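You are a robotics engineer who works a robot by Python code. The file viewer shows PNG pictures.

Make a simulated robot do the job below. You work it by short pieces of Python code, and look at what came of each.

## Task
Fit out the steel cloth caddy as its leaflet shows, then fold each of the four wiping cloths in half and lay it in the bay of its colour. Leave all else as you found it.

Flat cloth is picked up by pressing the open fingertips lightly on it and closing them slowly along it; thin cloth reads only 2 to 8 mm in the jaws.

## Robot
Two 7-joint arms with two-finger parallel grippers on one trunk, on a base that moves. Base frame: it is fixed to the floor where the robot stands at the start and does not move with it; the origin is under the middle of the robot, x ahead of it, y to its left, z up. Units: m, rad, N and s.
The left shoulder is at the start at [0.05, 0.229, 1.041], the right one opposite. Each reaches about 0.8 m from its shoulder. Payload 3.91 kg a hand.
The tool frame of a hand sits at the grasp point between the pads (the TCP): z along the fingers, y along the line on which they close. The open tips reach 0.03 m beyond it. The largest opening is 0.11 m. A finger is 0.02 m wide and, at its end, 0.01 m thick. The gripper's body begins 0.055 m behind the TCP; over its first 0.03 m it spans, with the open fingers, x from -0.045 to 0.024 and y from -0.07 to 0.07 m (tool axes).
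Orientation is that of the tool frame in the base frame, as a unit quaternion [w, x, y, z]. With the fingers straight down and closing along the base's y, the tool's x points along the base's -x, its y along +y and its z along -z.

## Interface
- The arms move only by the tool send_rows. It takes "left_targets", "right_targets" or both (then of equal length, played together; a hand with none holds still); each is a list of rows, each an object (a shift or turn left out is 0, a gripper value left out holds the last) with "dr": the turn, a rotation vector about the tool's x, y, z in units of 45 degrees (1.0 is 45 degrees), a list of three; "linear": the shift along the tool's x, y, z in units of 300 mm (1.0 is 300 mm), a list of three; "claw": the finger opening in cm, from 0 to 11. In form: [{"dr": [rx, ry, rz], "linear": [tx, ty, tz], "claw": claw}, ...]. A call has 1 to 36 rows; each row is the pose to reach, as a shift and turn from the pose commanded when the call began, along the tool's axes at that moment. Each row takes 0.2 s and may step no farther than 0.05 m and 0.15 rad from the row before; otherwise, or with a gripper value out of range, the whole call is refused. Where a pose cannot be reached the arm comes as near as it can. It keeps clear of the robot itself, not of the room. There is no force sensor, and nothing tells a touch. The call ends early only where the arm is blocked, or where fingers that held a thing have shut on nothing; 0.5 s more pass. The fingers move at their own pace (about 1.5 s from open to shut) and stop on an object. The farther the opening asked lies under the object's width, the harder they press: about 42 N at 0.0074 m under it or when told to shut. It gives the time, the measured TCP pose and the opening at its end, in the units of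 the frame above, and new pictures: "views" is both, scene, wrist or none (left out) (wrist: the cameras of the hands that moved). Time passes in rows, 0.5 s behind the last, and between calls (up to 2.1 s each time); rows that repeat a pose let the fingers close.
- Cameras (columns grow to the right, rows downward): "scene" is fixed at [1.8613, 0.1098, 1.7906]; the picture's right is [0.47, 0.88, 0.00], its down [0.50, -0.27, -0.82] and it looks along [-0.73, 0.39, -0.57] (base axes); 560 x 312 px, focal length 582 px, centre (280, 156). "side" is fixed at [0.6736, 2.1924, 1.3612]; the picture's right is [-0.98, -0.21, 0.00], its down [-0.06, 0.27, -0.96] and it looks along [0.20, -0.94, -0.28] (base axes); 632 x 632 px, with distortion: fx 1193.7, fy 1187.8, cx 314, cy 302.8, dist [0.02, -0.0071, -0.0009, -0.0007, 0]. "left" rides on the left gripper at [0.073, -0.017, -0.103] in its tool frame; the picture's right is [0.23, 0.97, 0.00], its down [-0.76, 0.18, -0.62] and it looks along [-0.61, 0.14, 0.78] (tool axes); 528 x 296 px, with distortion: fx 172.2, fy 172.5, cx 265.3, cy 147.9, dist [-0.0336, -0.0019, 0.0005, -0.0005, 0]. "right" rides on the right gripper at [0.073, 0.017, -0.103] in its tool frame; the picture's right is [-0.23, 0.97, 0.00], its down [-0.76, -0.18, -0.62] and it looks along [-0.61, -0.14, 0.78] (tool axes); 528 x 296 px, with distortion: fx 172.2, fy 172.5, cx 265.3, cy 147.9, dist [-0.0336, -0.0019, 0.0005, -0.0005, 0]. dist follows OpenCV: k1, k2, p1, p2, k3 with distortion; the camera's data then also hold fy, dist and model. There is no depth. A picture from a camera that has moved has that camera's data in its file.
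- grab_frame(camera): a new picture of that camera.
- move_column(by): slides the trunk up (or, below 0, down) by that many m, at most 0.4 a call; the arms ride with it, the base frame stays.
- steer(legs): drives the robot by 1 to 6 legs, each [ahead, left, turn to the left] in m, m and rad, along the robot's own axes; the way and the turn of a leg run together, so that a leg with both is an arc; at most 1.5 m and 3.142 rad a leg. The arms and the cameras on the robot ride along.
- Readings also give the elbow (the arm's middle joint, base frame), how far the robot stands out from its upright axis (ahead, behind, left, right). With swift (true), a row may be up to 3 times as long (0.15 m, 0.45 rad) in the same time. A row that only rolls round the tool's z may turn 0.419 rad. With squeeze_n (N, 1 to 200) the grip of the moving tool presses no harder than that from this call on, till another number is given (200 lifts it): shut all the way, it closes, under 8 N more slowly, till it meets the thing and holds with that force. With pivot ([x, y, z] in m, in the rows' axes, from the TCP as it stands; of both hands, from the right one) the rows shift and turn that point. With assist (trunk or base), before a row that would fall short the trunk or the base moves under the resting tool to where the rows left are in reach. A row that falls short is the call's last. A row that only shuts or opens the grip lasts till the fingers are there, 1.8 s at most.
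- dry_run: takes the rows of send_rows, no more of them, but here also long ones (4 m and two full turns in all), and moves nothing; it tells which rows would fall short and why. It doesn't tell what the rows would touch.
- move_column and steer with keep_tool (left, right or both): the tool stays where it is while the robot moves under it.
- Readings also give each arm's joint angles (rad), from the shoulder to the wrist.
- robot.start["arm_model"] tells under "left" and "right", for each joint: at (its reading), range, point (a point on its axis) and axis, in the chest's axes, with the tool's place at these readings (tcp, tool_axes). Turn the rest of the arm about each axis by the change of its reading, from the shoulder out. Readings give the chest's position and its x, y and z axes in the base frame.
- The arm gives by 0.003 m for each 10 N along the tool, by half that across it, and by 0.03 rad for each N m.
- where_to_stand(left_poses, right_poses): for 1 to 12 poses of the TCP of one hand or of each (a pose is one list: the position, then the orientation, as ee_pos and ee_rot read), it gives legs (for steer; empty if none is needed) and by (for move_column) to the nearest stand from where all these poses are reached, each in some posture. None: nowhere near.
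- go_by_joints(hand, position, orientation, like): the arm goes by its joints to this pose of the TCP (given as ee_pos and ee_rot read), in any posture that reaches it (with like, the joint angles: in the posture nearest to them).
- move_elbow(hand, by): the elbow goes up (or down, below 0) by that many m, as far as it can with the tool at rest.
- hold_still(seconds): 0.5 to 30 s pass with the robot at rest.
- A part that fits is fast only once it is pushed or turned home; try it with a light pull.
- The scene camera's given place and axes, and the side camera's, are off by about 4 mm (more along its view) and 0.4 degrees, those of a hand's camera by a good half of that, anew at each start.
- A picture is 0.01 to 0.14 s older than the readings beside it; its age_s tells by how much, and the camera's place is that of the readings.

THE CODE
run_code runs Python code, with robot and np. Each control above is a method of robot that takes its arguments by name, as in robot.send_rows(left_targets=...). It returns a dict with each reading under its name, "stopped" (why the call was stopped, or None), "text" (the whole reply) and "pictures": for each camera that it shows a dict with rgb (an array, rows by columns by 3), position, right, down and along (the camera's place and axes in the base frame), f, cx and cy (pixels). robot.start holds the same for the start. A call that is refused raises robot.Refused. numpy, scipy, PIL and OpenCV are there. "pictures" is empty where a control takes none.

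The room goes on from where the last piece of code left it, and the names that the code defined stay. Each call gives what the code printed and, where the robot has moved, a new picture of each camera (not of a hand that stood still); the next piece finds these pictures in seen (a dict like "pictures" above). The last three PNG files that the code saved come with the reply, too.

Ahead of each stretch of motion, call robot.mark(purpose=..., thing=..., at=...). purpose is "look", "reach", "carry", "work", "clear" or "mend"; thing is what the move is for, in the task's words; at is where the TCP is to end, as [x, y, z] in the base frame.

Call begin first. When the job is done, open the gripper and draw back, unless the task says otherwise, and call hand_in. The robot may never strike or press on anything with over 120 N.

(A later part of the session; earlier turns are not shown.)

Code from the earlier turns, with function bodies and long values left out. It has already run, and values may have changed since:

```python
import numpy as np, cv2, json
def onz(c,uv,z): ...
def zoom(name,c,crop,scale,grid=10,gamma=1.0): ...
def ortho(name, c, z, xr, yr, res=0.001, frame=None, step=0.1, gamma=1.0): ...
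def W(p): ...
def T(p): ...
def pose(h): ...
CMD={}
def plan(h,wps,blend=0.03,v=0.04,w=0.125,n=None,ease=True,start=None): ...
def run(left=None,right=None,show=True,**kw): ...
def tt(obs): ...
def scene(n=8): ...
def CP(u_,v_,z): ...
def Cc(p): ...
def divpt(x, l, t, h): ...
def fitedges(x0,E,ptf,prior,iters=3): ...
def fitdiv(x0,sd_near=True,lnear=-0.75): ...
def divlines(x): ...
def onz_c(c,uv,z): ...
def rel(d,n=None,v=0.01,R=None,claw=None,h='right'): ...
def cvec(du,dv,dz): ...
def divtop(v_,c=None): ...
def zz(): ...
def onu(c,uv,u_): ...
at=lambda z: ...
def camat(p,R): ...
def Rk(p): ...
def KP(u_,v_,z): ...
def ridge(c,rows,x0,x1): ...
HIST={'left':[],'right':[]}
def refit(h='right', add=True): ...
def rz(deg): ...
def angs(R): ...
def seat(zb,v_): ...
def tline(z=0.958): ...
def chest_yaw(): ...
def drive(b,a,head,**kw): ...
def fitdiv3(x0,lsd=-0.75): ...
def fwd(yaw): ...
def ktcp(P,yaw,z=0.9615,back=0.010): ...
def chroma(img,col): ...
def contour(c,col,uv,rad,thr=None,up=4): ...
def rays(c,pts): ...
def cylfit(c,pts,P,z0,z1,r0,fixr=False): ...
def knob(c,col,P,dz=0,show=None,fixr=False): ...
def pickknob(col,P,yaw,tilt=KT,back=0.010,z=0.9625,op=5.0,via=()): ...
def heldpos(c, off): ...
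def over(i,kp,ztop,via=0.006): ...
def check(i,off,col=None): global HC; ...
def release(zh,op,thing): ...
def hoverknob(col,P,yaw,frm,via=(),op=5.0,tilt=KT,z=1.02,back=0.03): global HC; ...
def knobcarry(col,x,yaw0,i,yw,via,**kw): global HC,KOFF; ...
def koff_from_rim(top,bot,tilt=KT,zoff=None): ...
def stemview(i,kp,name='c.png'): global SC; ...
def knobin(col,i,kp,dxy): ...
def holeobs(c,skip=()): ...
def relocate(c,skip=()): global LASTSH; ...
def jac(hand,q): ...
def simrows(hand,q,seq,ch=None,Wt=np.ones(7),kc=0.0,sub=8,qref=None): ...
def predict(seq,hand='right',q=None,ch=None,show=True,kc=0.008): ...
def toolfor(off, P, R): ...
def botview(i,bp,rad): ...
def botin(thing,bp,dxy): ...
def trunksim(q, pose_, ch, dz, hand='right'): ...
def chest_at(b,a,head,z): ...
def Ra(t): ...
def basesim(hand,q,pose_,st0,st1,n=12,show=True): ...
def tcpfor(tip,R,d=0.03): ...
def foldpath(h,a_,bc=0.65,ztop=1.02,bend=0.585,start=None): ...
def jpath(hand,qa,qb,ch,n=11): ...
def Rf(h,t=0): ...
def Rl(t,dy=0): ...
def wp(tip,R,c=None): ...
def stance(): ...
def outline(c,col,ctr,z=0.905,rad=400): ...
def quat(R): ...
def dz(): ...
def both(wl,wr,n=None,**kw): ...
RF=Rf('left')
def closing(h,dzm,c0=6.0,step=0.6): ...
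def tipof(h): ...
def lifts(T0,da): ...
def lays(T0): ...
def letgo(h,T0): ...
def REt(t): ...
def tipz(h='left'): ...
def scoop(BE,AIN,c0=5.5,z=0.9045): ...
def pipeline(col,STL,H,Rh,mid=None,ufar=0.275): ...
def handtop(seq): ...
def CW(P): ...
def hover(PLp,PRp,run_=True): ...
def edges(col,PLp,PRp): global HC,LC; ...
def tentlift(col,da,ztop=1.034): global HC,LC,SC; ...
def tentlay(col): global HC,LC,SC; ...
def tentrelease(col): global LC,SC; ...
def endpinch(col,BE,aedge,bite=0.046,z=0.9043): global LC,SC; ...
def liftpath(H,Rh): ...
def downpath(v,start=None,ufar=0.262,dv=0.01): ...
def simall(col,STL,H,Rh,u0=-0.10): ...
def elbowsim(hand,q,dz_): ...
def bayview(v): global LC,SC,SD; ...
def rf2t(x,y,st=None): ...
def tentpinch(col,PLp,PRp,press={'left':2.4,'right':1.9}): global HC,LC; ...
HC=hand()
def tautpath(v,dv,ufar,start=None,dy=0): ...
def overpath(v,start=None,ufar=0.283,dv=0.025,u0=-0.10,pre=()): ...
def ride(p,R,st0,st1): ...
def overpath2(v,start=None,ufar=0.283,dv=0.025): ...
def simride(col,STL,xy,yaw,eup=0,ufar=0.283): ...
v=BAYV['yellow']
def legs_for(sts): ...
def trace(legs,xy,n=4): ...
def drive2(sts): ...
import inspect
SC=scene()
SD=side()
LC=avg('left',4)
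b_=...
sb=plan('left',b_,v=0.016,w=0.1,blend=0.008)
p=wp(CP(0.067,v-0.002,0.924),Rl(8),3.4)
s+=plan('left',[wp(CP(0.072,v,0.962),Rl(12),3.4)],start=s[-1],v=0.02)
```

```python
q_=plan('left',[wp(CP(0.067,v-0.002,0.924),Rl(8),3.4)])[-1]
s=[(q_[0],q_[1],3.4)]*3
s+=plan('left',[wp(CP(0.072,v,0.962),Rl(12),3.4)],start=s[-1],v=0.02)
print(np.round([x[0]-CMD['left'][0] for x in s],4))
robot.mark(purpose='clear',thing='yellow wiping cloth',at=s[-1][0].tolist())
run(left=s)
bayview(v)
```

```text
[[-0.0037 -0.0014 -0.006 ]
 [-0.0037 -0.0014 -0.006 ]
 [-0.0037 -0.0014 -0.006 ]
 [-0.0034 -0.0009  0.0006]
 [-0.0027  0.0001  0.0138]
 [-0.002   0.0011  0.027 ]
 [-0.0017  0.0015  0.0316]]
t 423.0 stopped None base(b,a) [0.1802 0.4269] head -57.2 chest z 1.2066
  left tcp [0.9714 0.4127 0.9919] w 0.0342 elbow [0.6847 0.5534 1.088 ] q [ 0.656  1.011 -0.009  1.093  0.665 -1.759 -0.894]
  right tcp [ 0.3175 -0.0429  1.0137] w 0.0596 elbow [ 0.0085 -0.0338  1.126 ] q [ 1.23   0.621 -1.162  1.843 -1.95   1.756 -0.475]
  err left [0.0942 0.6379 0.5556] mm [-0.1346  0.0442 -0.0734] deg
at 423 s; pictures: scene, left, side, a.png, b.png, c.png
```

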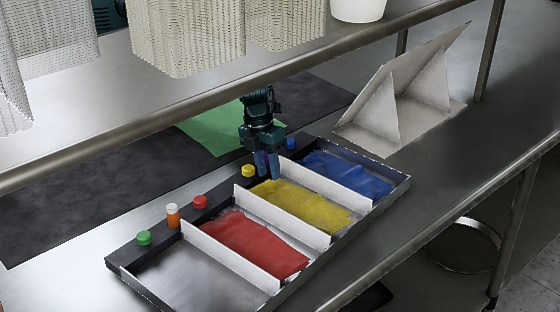

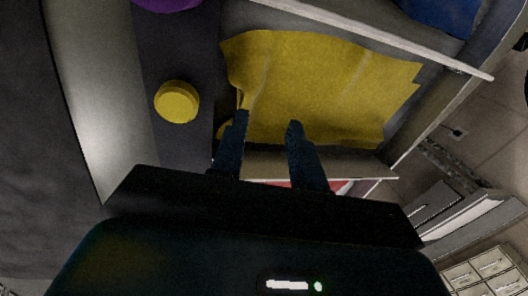

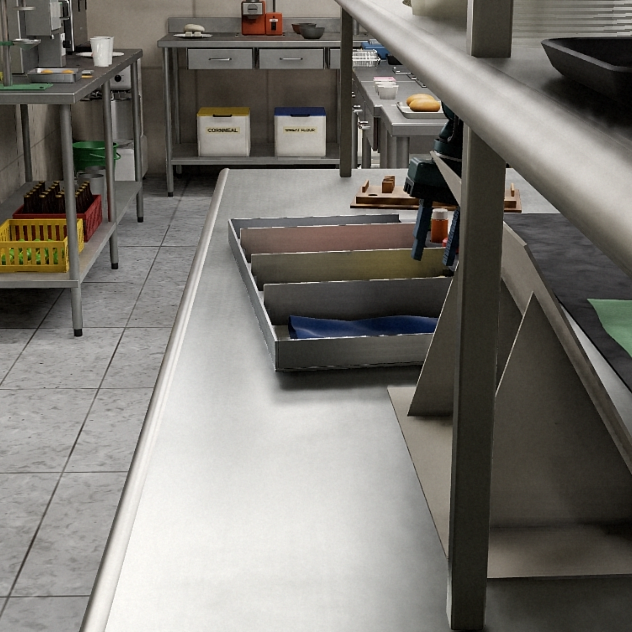

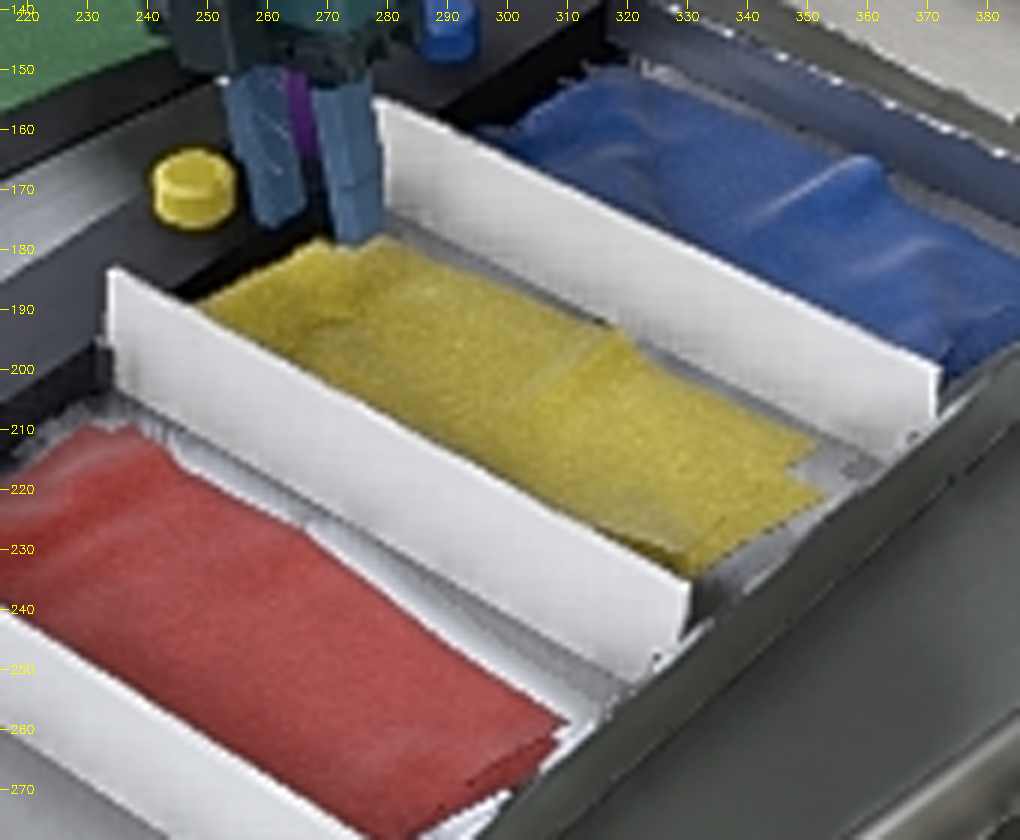

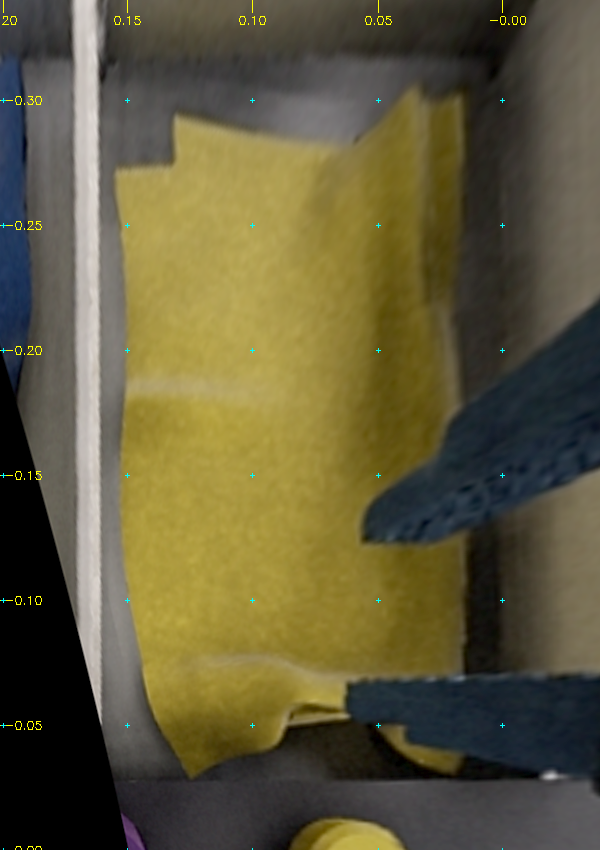

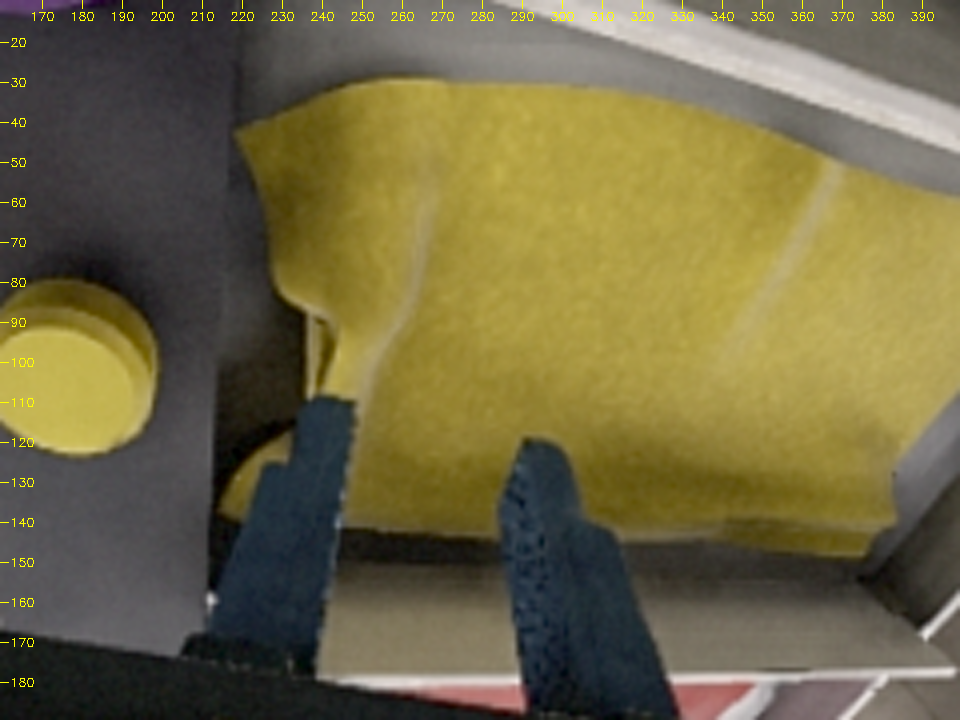

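```python
for nm,a,b in [('wrinkle',(317,193),(368,49)),('near-left corner',(268,178),(218,42)),('far top',(352,213),(422,64)),('far bottom',(353,220),(420,85)),('ridge',(329,231),(383,139))]:
    p,e=tt([(SC,a),(LC,b)]);print(nm,Cc(p).round(3),np.round(e,4))
zoom('z1.png',LC,(340,40,440,170),8,gamma=0.7)
zoom('z2.png',SC,(240,165,300,215),14,gamma=0.8)
for t in (24,30,36):
    s=plan('left',[wp(CP(0.15,0.11,0.945),Rl(t),0),wp(CP(0.185,0.118,0.915),Rl(t),0),wp(CP(0.202,0.118,0.915),Rl(t),0)],v=0.02,blend=0.008);predict(s,'left')
```

```text
wrinkle [0.17  0.149 0.92 ] [0.0037 0.0037]
near-left corner [0.028 0.125 0.907] [0.0004 0.0004]
far top [0.27  0.153 0.908] [0.0021 0.0021]
far bottom [0.288 0.13  0.911] [0.0018 0.0018]
ridge [0.277 0.049 0.925] [0.0002 0.0002]
pred q [ 1.12  0.91 -0.02  0.26  0.24 -1.15 -1.27] elbow z 1.089..1.144 end [0.704 0.491 1.143] lip clear el 0.065 wr 0.191 wr z max 1.174 err 0.0108 limit margin [1.61 1.31 2.39 0.23 2.21 0.28 1.73]
pred q [ 0.94  0.96 -0.15  0.46  0.43 -1.11 -1.15] elbow z 1.084..1.116 end [0.698 0.512 1.116] lip clear el 0.092 wr 0.189 wr z max 1.173 err 0.0000 limit margin [1.51 1.36 2.42 0.43 2.21 0.29 1.85]
pred q [ 0.71  0.98 -0.08  0.7   0.44 -1.09 -1.02] elbow z 1.074..1.088 end [0.687 0.541 1.088] lip clear el 0.120 wr 0.187 wr z max 1.172 err 0.0000 limit margin [1.37 1.38 2.48 0.67 2.21 0.3  1.99]
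at 423 s; pictures: z1.png, z2.png
```

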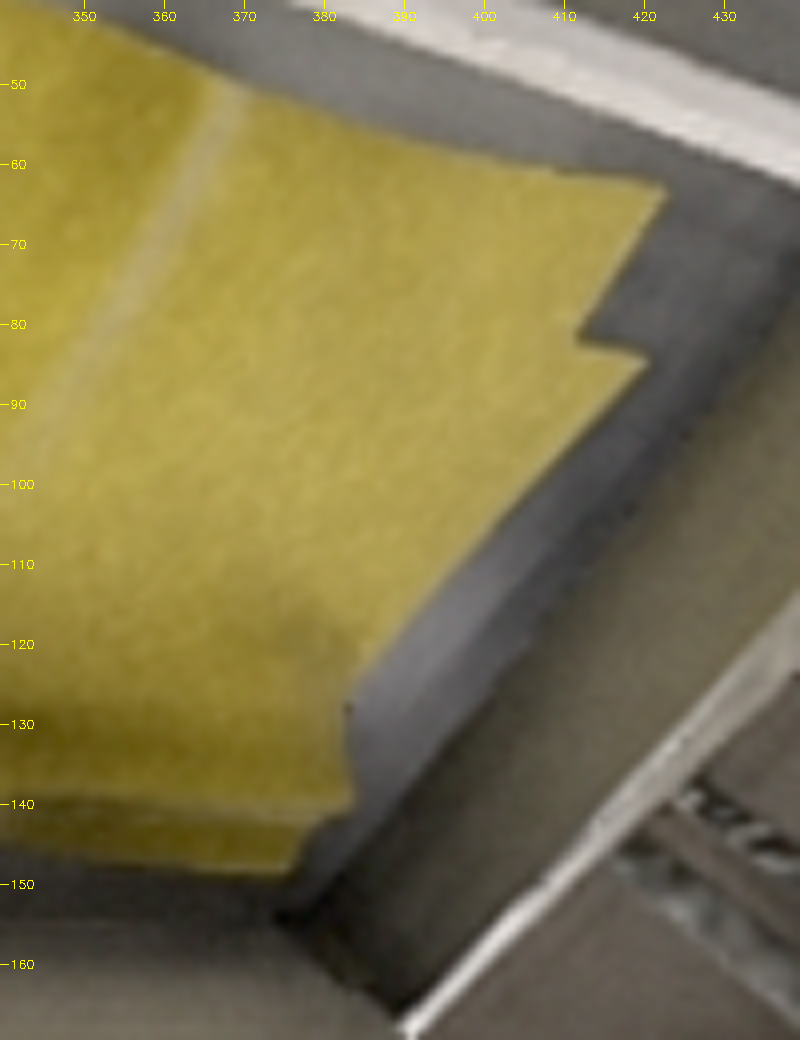

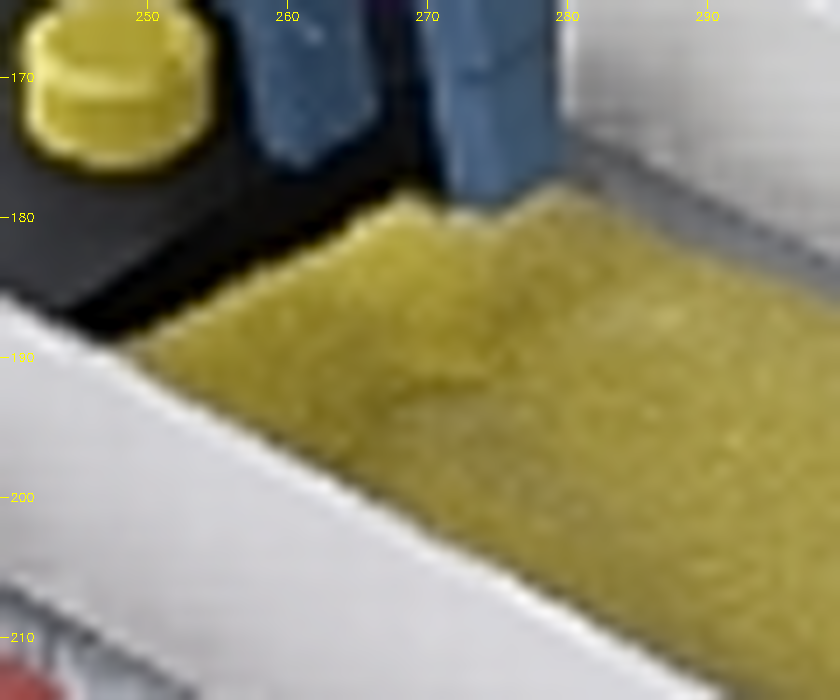

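```python
R_=Rl(32)
s=plan('left',[wp(CP(0.13,0.103,0.955),Rl(26),0),wp(CP(0.18,0.115,0.935),R_,0),wp(CP(0.184,0.115,0.9134),R_,0)],v=0.018,blend=0.012)
s=[(p,R,0) for p,R,c in s];print(len(s));predict(s,'left')
robot.mark(purpose='work',thing='yellow wiping cloth',at=s[-1][0].tolist())
run(left=s);print(dz(),tipz())
bayview(v)
```

```text
9
pred q [ 0.68  0.99 -0.08  0.76  0.49 -1.18 -1.01] elbow z 1.086..1.089 end [0.685 0.546 1.087] lip clear el 0.120 wr 0.189 wr z max 1.174 err 0.0000 limit margin [1.52 1.4  2.49 0.73 2.21 0.29 2.  ]
t 425.2 stopped None base(b,a) [0.1802 0.4269] head -57.2 chest z 1.2069
  left tcp [1.0685 0.4596 0.941 ] w 0.0 elbow [0.686  0.5458 1.087 ] q [ 0.684  0.991 -0.07   0.759  0.482 -1.183 -1.011]
  right tcp [ 0.3168 -0.0428  1.0138] w 0.0596 elbow [ 0.0085 -0.0338  1.126 ] q [ 1.23   0.621 -1.162  1.843 -1.95   1.756 -0.475]
  err left [0.215  0.3917 2.1586] mm [-0.0901 -0.0663  0.1448] deg
{'right': np.float64(-0.1), 'left': np.float64(2.2)} [1.0843 0.4617 0.9156]
at 425 s; pictures: scene, left, side, a.png, b.png, c.png
```

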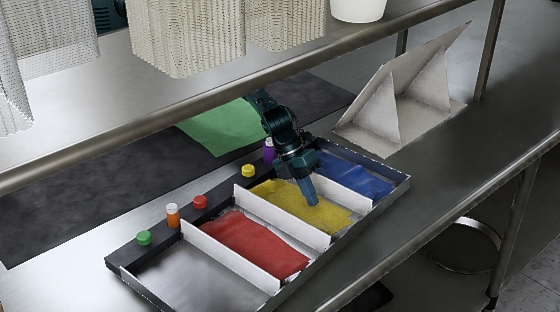

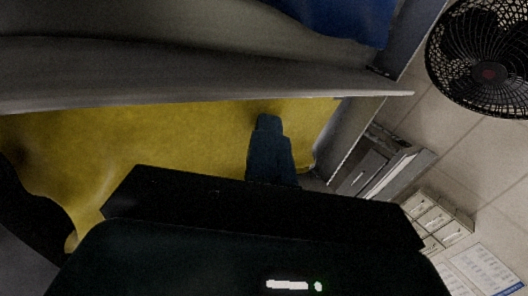

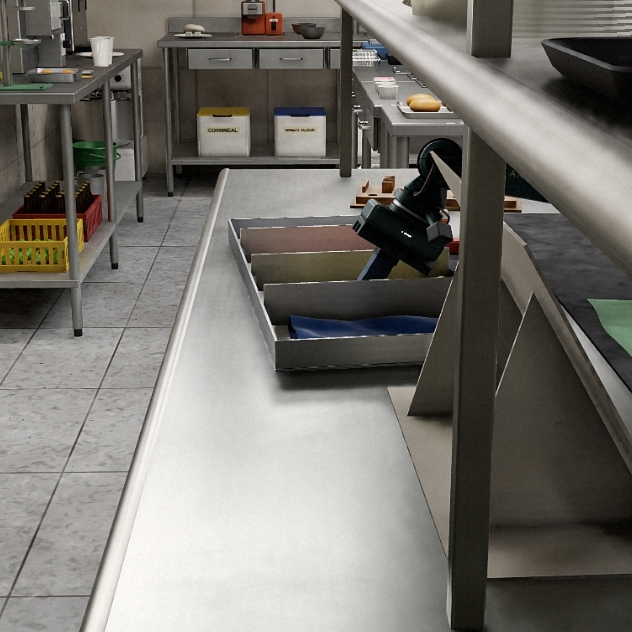

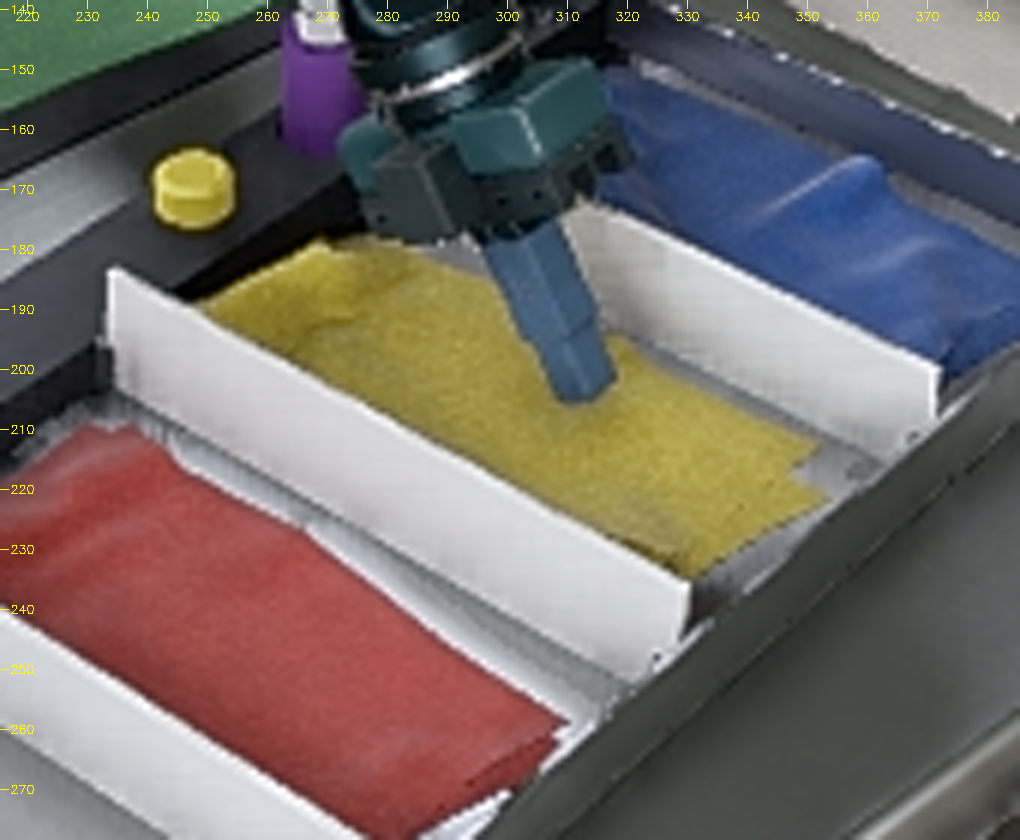

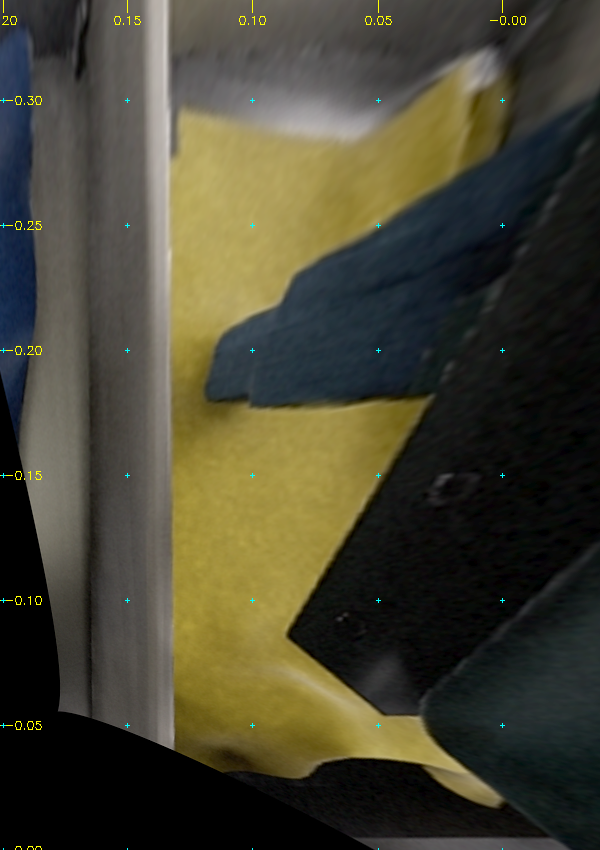

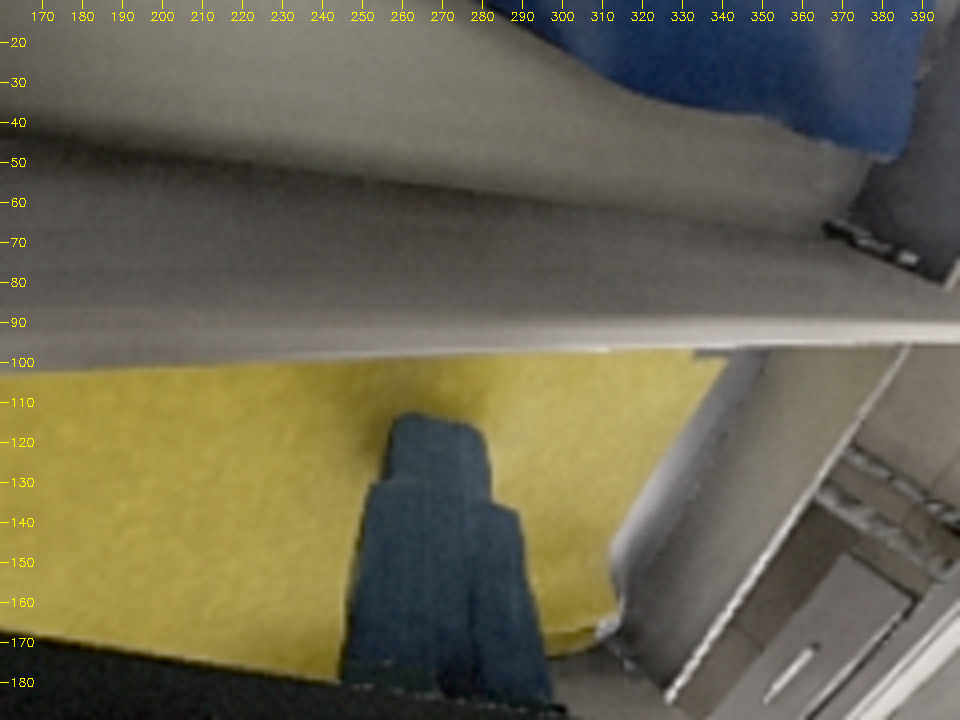

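```python
s=plan('left',[wp(CP(0.186,0.115,0.9141),R_,0),wp(CP(0.202,0.114,0.9141),R_,0)],v=0.005,blend=0.001)
s2_=plan('left',[wp(CP(0.2,0.113,0.935),R_,0),wp(CP(0.15,0.085,0.985),Rl(38),2)],v=0.02,blend=0.012,start=s[-1])
print(len(s),len(s2_));predict(s+s2_,'left')
robot.mark(purpose='work',thing='yellow wiping cloth',at=s[-1][0].tolist())
run(left=s+s2_)
bayview(v)
```

```text
5 7
pred q [ 0.54  1.05 -0.03  1.16  0.46 -1.37 -0.81] elbow z 1.086..1.107 end [0.679 0.574 1.086] lip clear el 0.101 wr 0.184 wr z max 1.158 err 0.0000 limit margin [1.5  1.36 2.43 0.49 2.39 0.63 1.9 ]
t 428.1 stopped None base(b,a) [0.1802 0.4269] head -57.2 chest z 1.2066
  left tcp [1.0358 0.4246 1.0097] w 0.021 elbow [0.68   0.5729 1.0851] q [ 0.543  1.051 -0.024  1.166  0.452 -1.384 -0.81 ]
  right tcp [ 0.3174 -0.0429  1.0137] w 0.0596 elbow [ 0.0085 -0.0338  1.126 ] q [ 1.23   0.621 -1.162  1.843 -1.95   1.756 -0.475]
  err left [-0.2088 -0.067   1.0597] mm [0.0108 0.2399 0.1635] deg
at 428 s; pictures: scene, left, side, a.png, b.png, c.png
```

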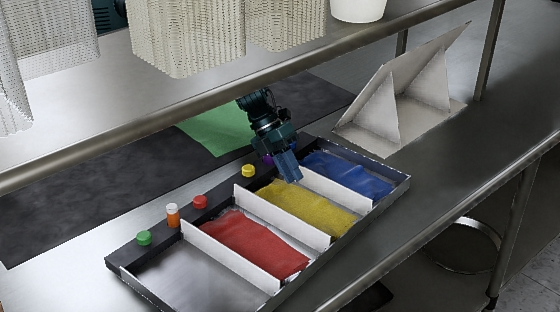

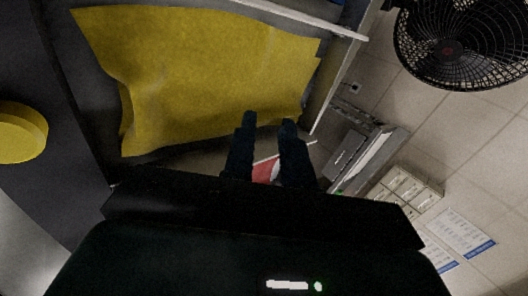

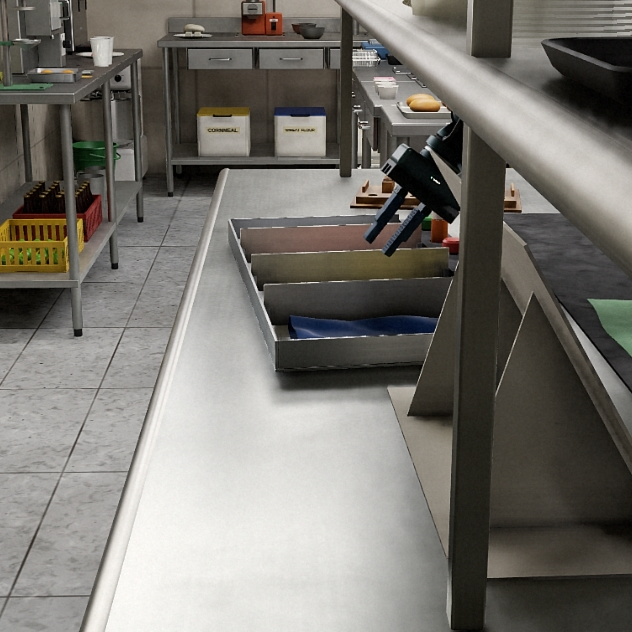

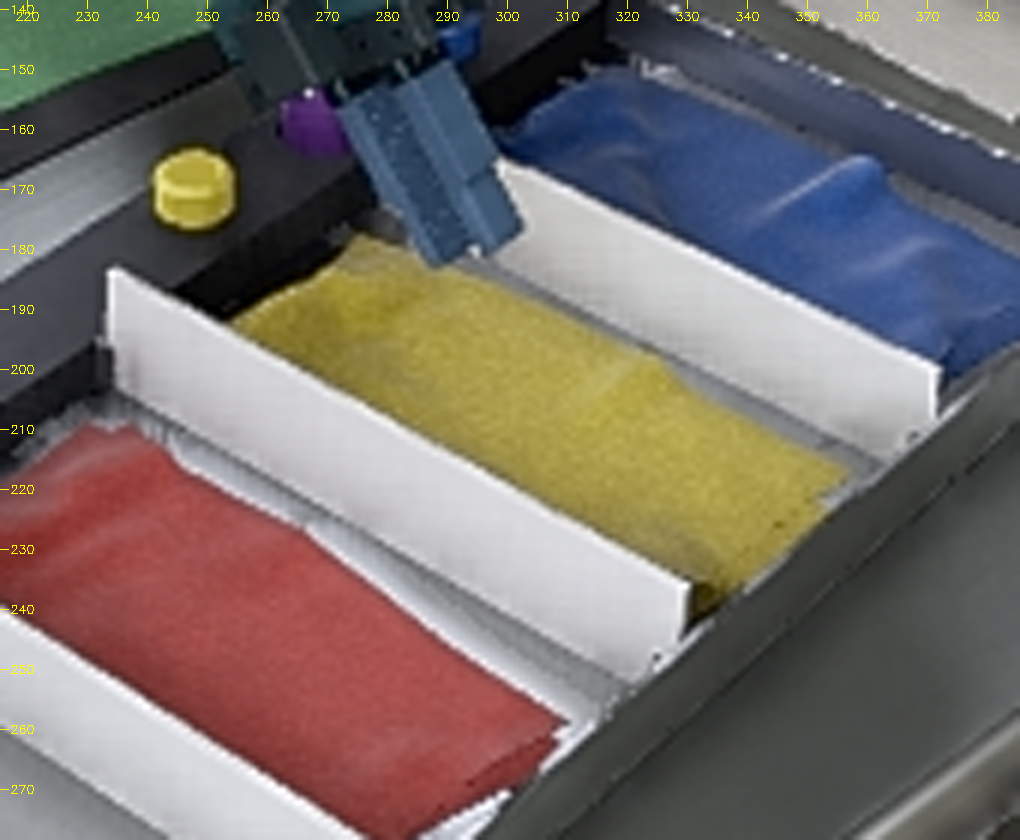

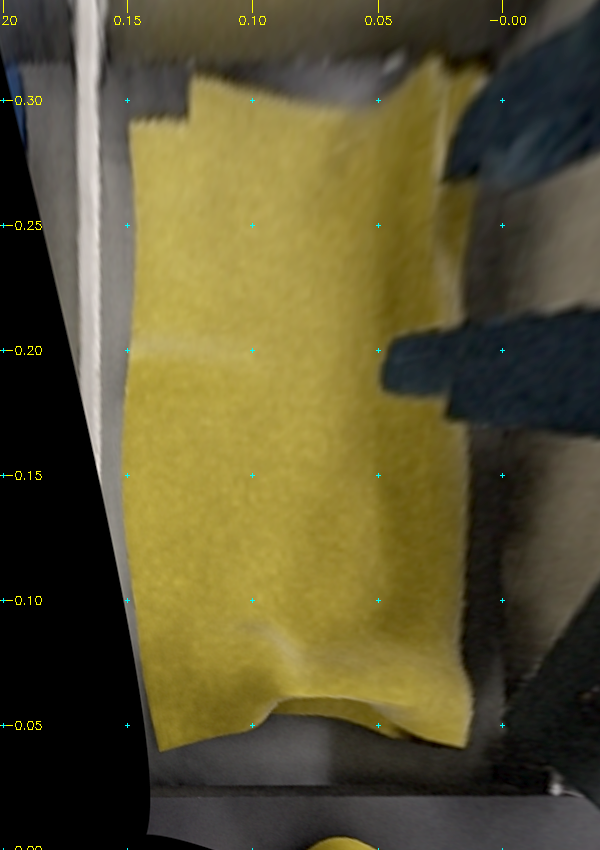

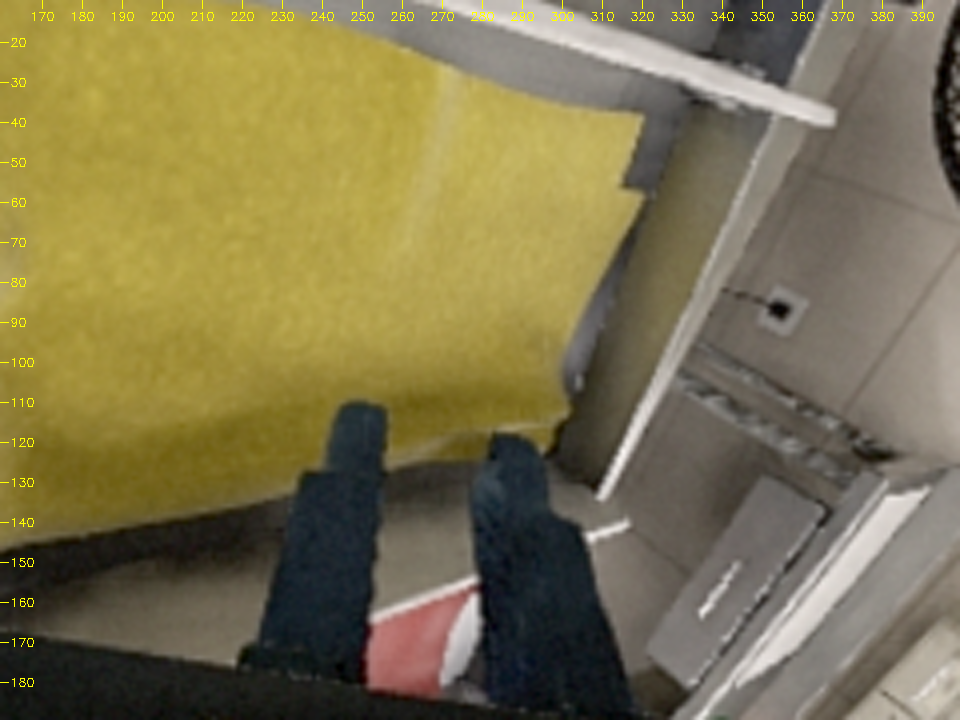

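```python
st=stance();print(st)
hd=st[2]
ready=wp(np.r_[rf2t(0.57,0.13),0.975], rz(hd)@Rf('left',25),6)
print('ready',ready[0])
s=plan('left',[wp(CP(0.06,v-0.005,1.018),Rl(46),3),wp(CP(-0.06,v-0.03,1.022),Rl(50,-10),4.5),ready],v=0.035,blend=0.03)
Q=predict(s,'left');print(len(s),handtop(s))
for x in s[::2]: print(Cc(T(x[0]+0.03*x[1][:,2])).round(3), T(x[0]+0.03*x[1][:,2]).round(3))
```

```text
(np.float64(0.18023913389963614), np.float64(0.42688558726092996), np.float64(-57.24586288653414), 1.2066)
ready [0.5911 0.0285 1.0022]
pred q [ 0.89  0.33 -0.7   1.66  0.54 -1.8  -0.85] elbow z 1.018..1.081 end [0.604 0.355 1.032] lip clear el 0.129 wr 0.049 wr z max 1.175 err 0.0000 limit margin [0.92 0.73 1.86 0.31 2.32 0.11 2.15]
20 0.096
[0.134 0.083 0.991] [1.039 0.424 0.991]
[0.072 0.077 1.013] [0.978 0.409 1.013]
[0.006 0.065 1.02 ] [0.915 0.388 1.02 ]
[-0.059  0.046  1.021] [0.852 0.361 1.021]
[-0.109 -0.003  1.014] [0.809 0.306 1.014]
[-0.157 -0.055  1.006] [0.768 0.248 1.006]
[-0.206 -0.106  0.998] [0.727 0.191 0.998]
[-0.255 -0.157  0.99 ] [0.685 0.134 0.99 ]
[-0.303 -0.207  0.983] [0.643 0.078 0.983]
[-0.348 -0.252  0.976] [0.605 0.028 0.976]
at 428 s; pictures: none, as the robot has not moved
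```

```python
robot.mark(purpose='clear',thing='yellow wiping cloth',at=s[-1][0].tolist())
run(left=s);refit('left')
sts=[(0.125,0.475,-28),(0.09,0.544,0)]
trace(legs_for(sts),(0.57,0.13))
SC=scene()
ortho('a.png',SC,0.905,(0.46,0.82),(0.36,0.72),0.0005,frame=W,step=0.05,gamma=0.8)
```

```text
t 432.7 stopped None base(b,a) [0.1802 0.4269] head -57.2 chest z 1.2068
  left tcp [0.59  0.029 1.002] w 0.0602 elbow [0.5995 0.3539 1.0268] q [ 0.876  0.311 -0.682  1.663  0.513 -1.81  -0.867]
  right tcp [ 0.3178 -0.043   1.0137] w 0.0596 elbow [ 0.0083 -0.0336  1.127 ] q [ 1.23   0.621 -1.162  1.843 -1.95   1.756 -0.475]
  err left [-1.0925  0.5353 -0.1892] mm [ 0.0527 -0.2535  0.0883] deg
  base 0.169 0.441 -50 hand [0.635 0.089]
  base 0.156 0.454 -43 hand [0.663 0.164]
  base 0.141 0.466 -35 hand [0.681 0.242]
  base 0.125 0.475 -28 hand [0.689 0.322]
  base 0.119 0.494 -21 hand [0.698 0.411]
  base 0.112 0.512 -14 hand [0.696 0.5  ]
  base 0.102 0.528 -7 hand [0.683 0.588]
  base 0.090 0.544 0 hand [0.66  0.674]
at 433 s; pictures: scene, left, side, a.png
```

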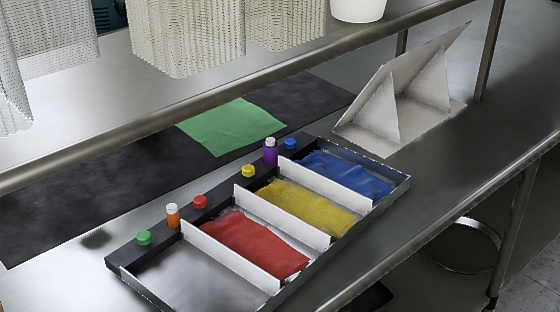

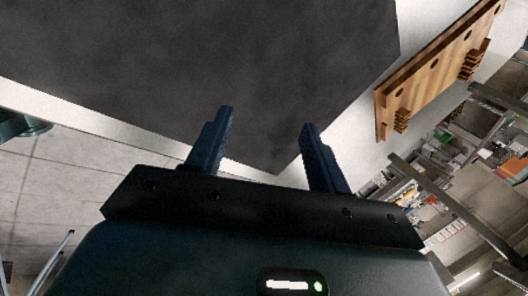

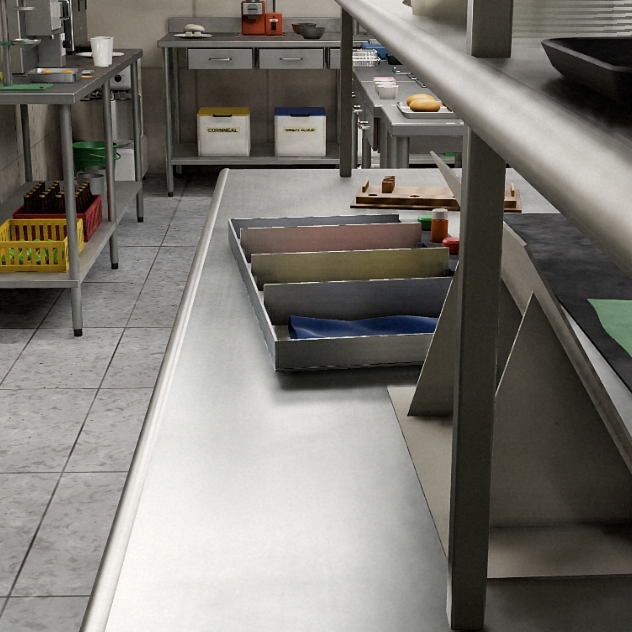

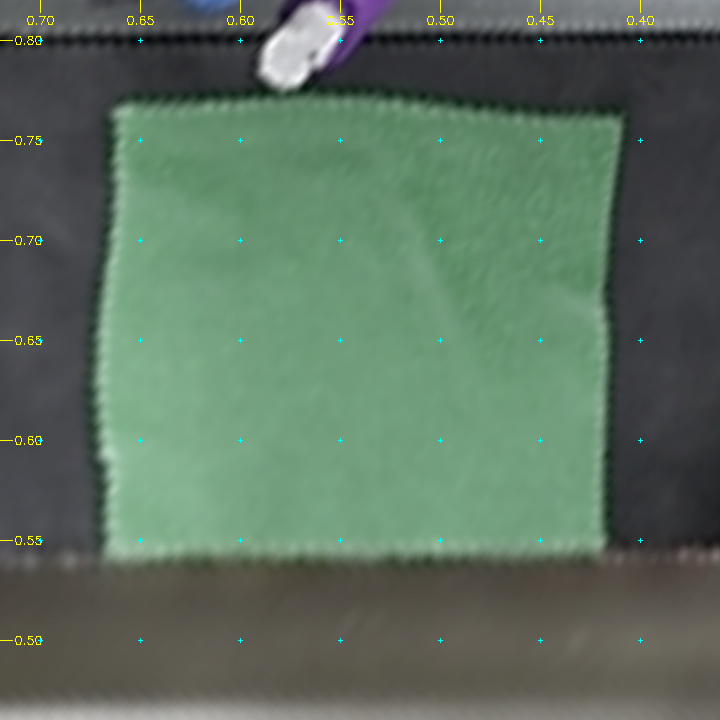

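```python
PLp=np.array([0.647,0.643,0.9336]);PRp=np.array([0.641,0.443,0.9348])
robot.mark(purpose='reach',thing='green wiping cloth',at=W(PLp).tolist())
drive2([(0.125,0.475,-28),(0.09,0.543,0)])
CMD['right']=pose('right') if False else CMD.get('right')
print(CMD['right'], T(CMD['left'][0]))
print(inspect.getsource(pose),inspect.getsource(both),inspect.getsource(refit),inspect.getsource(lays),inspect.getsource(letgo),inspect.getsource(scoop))
```

```text
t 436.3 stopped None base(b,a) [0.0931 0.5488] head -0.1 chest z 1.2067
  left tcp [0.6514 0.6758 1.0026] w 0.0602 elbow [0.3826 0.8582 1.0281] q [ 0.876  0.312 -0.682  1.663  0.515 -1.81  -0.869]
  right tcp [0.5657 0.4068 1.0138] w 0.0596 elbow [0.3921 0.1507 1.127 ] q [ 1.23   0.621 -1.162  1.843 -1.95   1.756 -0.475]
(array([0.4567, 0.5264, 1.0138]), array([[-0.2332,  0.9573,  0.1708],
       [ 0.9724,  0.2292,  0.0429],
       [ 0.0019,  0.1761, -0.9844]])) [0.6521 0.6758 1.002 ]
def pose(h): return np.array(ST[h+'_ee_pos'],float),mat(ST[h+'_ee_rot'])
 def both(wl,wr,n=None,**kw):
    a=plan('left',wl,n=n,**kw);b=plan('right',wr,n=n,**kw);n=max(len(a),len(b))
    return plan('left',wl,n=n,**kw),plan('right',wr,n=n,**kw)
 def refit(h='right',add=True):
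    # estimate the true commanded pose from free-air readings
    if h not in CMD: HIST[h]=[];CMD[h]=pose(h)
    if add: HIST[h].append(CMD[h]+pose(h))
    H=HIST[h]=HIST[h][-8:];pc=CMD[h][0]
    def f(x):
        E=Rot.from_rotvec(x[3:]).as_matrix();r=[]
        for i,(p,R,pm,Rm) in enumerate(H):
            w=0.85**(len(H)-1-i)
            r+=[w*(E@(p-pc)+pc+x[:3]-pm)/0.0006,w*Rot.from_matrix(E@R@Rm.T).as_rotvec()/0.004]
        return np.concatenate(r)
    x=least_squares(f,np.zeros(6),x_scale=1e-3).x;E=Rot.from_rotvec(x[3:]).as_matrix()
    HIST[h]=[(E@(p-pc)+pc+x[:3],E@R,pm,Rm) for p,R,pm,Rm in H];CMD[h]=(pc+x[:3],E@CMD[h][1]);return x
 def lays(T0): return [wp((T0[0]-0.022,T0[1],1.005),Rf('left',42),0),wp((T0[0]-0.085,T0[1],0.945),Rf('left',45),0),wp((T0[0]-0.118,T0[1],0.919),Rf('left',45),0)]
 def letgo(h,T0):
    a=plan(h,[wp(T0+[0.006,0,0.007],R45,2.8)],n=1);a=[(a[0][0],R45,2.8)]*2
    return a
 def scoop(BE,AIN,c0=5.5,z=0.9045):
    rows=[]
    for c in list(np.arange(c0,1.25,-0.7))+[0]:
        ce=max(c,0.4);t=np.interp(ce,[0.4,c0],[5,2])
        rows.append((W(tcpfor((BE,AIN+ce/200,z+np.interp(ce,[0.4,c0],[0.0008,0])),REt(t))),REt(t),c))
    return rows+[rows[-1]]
at 436 s; pictures: scene, right, left, side
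```

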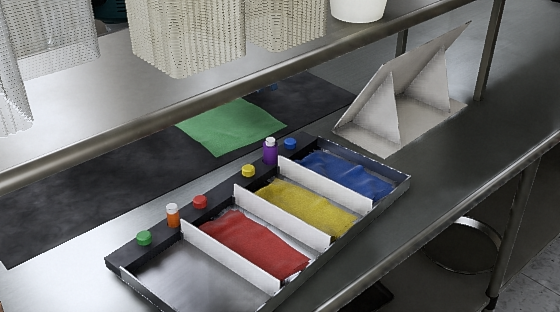

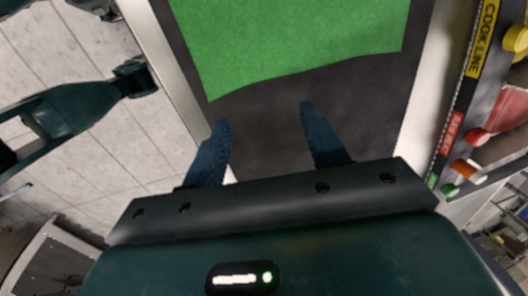

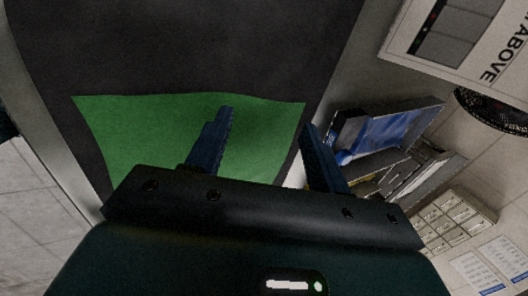

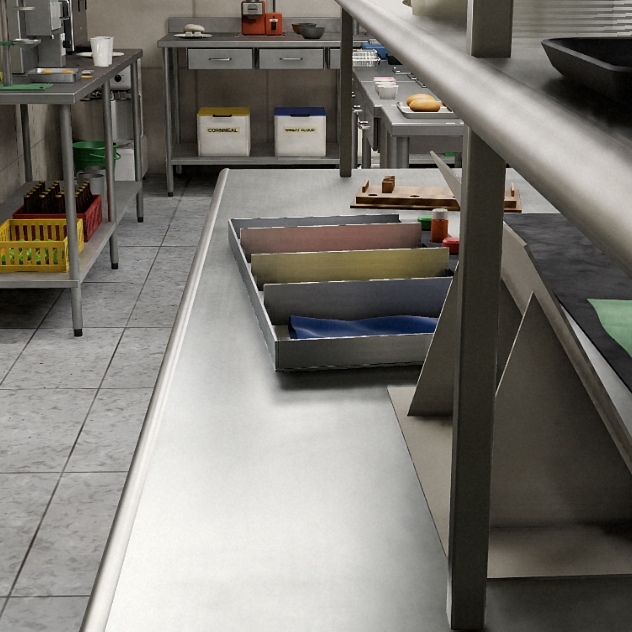

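```python
CMD['right']=pose('right');HIST['right']=[]
up=np.array([0,0,0.03])
sl,sr=both([(PLp+up,RF,6)],[(PRp+up,RF,6)],v=0.022)
print(len(sl));predict(sl,'left');predict(sr)
run(left=sl,right=sr);refit('left');refit('right')
edges('green',PLp,PRp)
ortho('b.png',LC,0.9055,(0.48,0.82),(0.55,0.72),0.0005,frame=W,step=0.05,gamma=0.7)
ortho('c.png',HC,0.9055,(0.48,0.82),(0.38,0.60),0.0005,frame=W,step=0.05,gamma=0.7)
```

```text
6
pred q [ 1.    0.13 -0.69  1.21  0.69 -1.96 -0.93] elbow z 1.030..1.053 end [0.412 0.801 1.053] lip clear el 0.295 wr 0.070 wr z max 1.174 err 0.0000 limit margin [1.85 0.53 1.88 0.89 2.17 0.04 2.07]
pred q [ 1.28  0.34 -1.25  1.25 -1.91  1.69 -0.72] elbow z 1.124..1.126 end [0.429 0.231 1.126] lip clear el 0.239 wr 0.071 wr z max 1.196 err 0.0001 limit margin [1.69 0.74 1.32 0.72 0.91 0.26 2.28]
t 437.9 stopped None base(b,a) [0.0931 0.5489] head -0.1 chest z 1.2063
  left tcp [0.6463 0.643  0.9646] w 0.0602 elbow [0.4163 0.8141 1.0652] q [ 1.047  0.175 -0.794  1.218  0.803 -1.922 -0.873]
  right tcp [0.6404 0.4431 0.9648] w 0.0596 elbow [0.4289 0.2325 1.1229] q [ 1.264  0.333 -1.225  1.257 -1.923  1.703 -0.726]
  err left [-0.6531 -0.0472  1.    ] mm [ 0.322  -0.0375  0.3469] deg
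  err right [-0.5981  0.059   0.    ] mm [-0.0898 -0.0711  0.096 ] deg
L b 0.5180..0.7710 mid 0.6445 edge a 0.6715
R b 0.5170..0.7630 mid 0.6400 edge a 0.4140
at 438 s; pictures: scene, right, left, side, a.png, b.png, c.png
```

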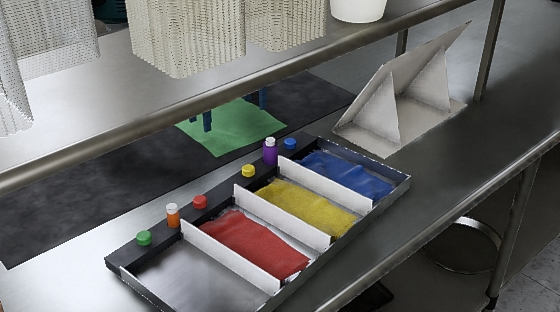

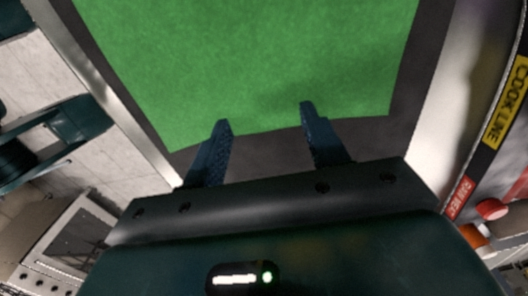

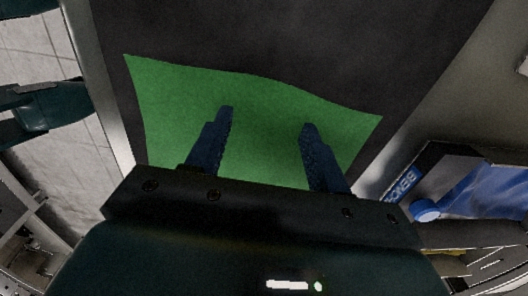

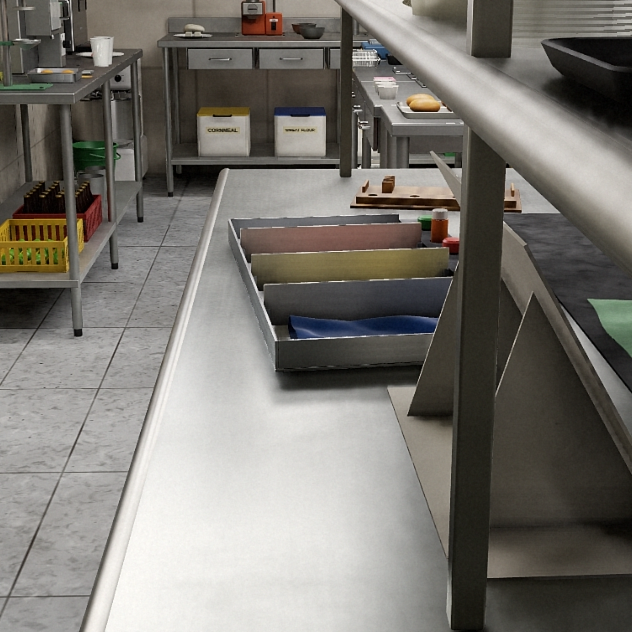

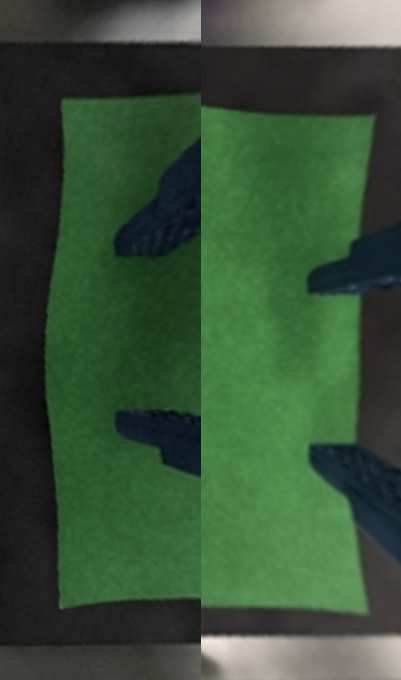

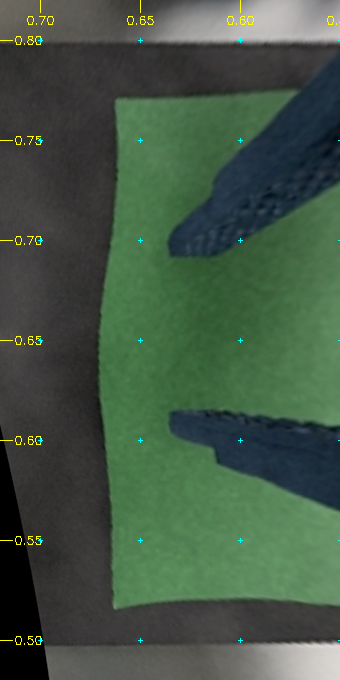

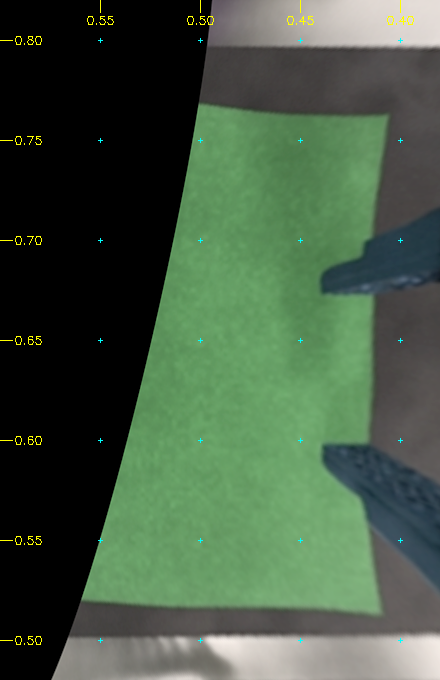

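```python
PLp=np.array([0.6487,0.6435,0.9336]);PRp=np.array([0.6412,0.4425,0.9348])
robot.mark(purpose='reach',thing='green wiping cloth',at=W(PLp).tolist())
ok=tentpinch('green',PLp,PRp)
```

```text
touch {'right': np.float64(2.1), 'left': np.float64(2.5)}
t 447.4 stopped None base(b,a) [0.0931 0.5489] head -0.1 chest z 1.2064
  left tcp [0.6487 0.6436 0.9359] w 0.0025 elbow [0.4112 0.8142 1.0551] q [ 1.012  0.175 -0.81   1.183  0.782 -1.854 -0.899]
  right tcp [0.6412 0.4431 0.9371] w 0.0028 elbow [0.4251 0.2335 1.1111] q [ 1.225  0.332 -1.248  1.234 -1.948  1.644 -0.742]
  err left [-0.0334  0.1375  2.2   ] mm [ 0.1422 -0.1797  0.096 ] deg
  err right [0.0265 0.5696 2.1   ] mm [ 0.1422 -0.1797  0.096 ] deg
{'right': np.float64(2.1), 'left': np.float64(2.2)}
at 447 s; pictures: scene, right, left, side, a.png
```

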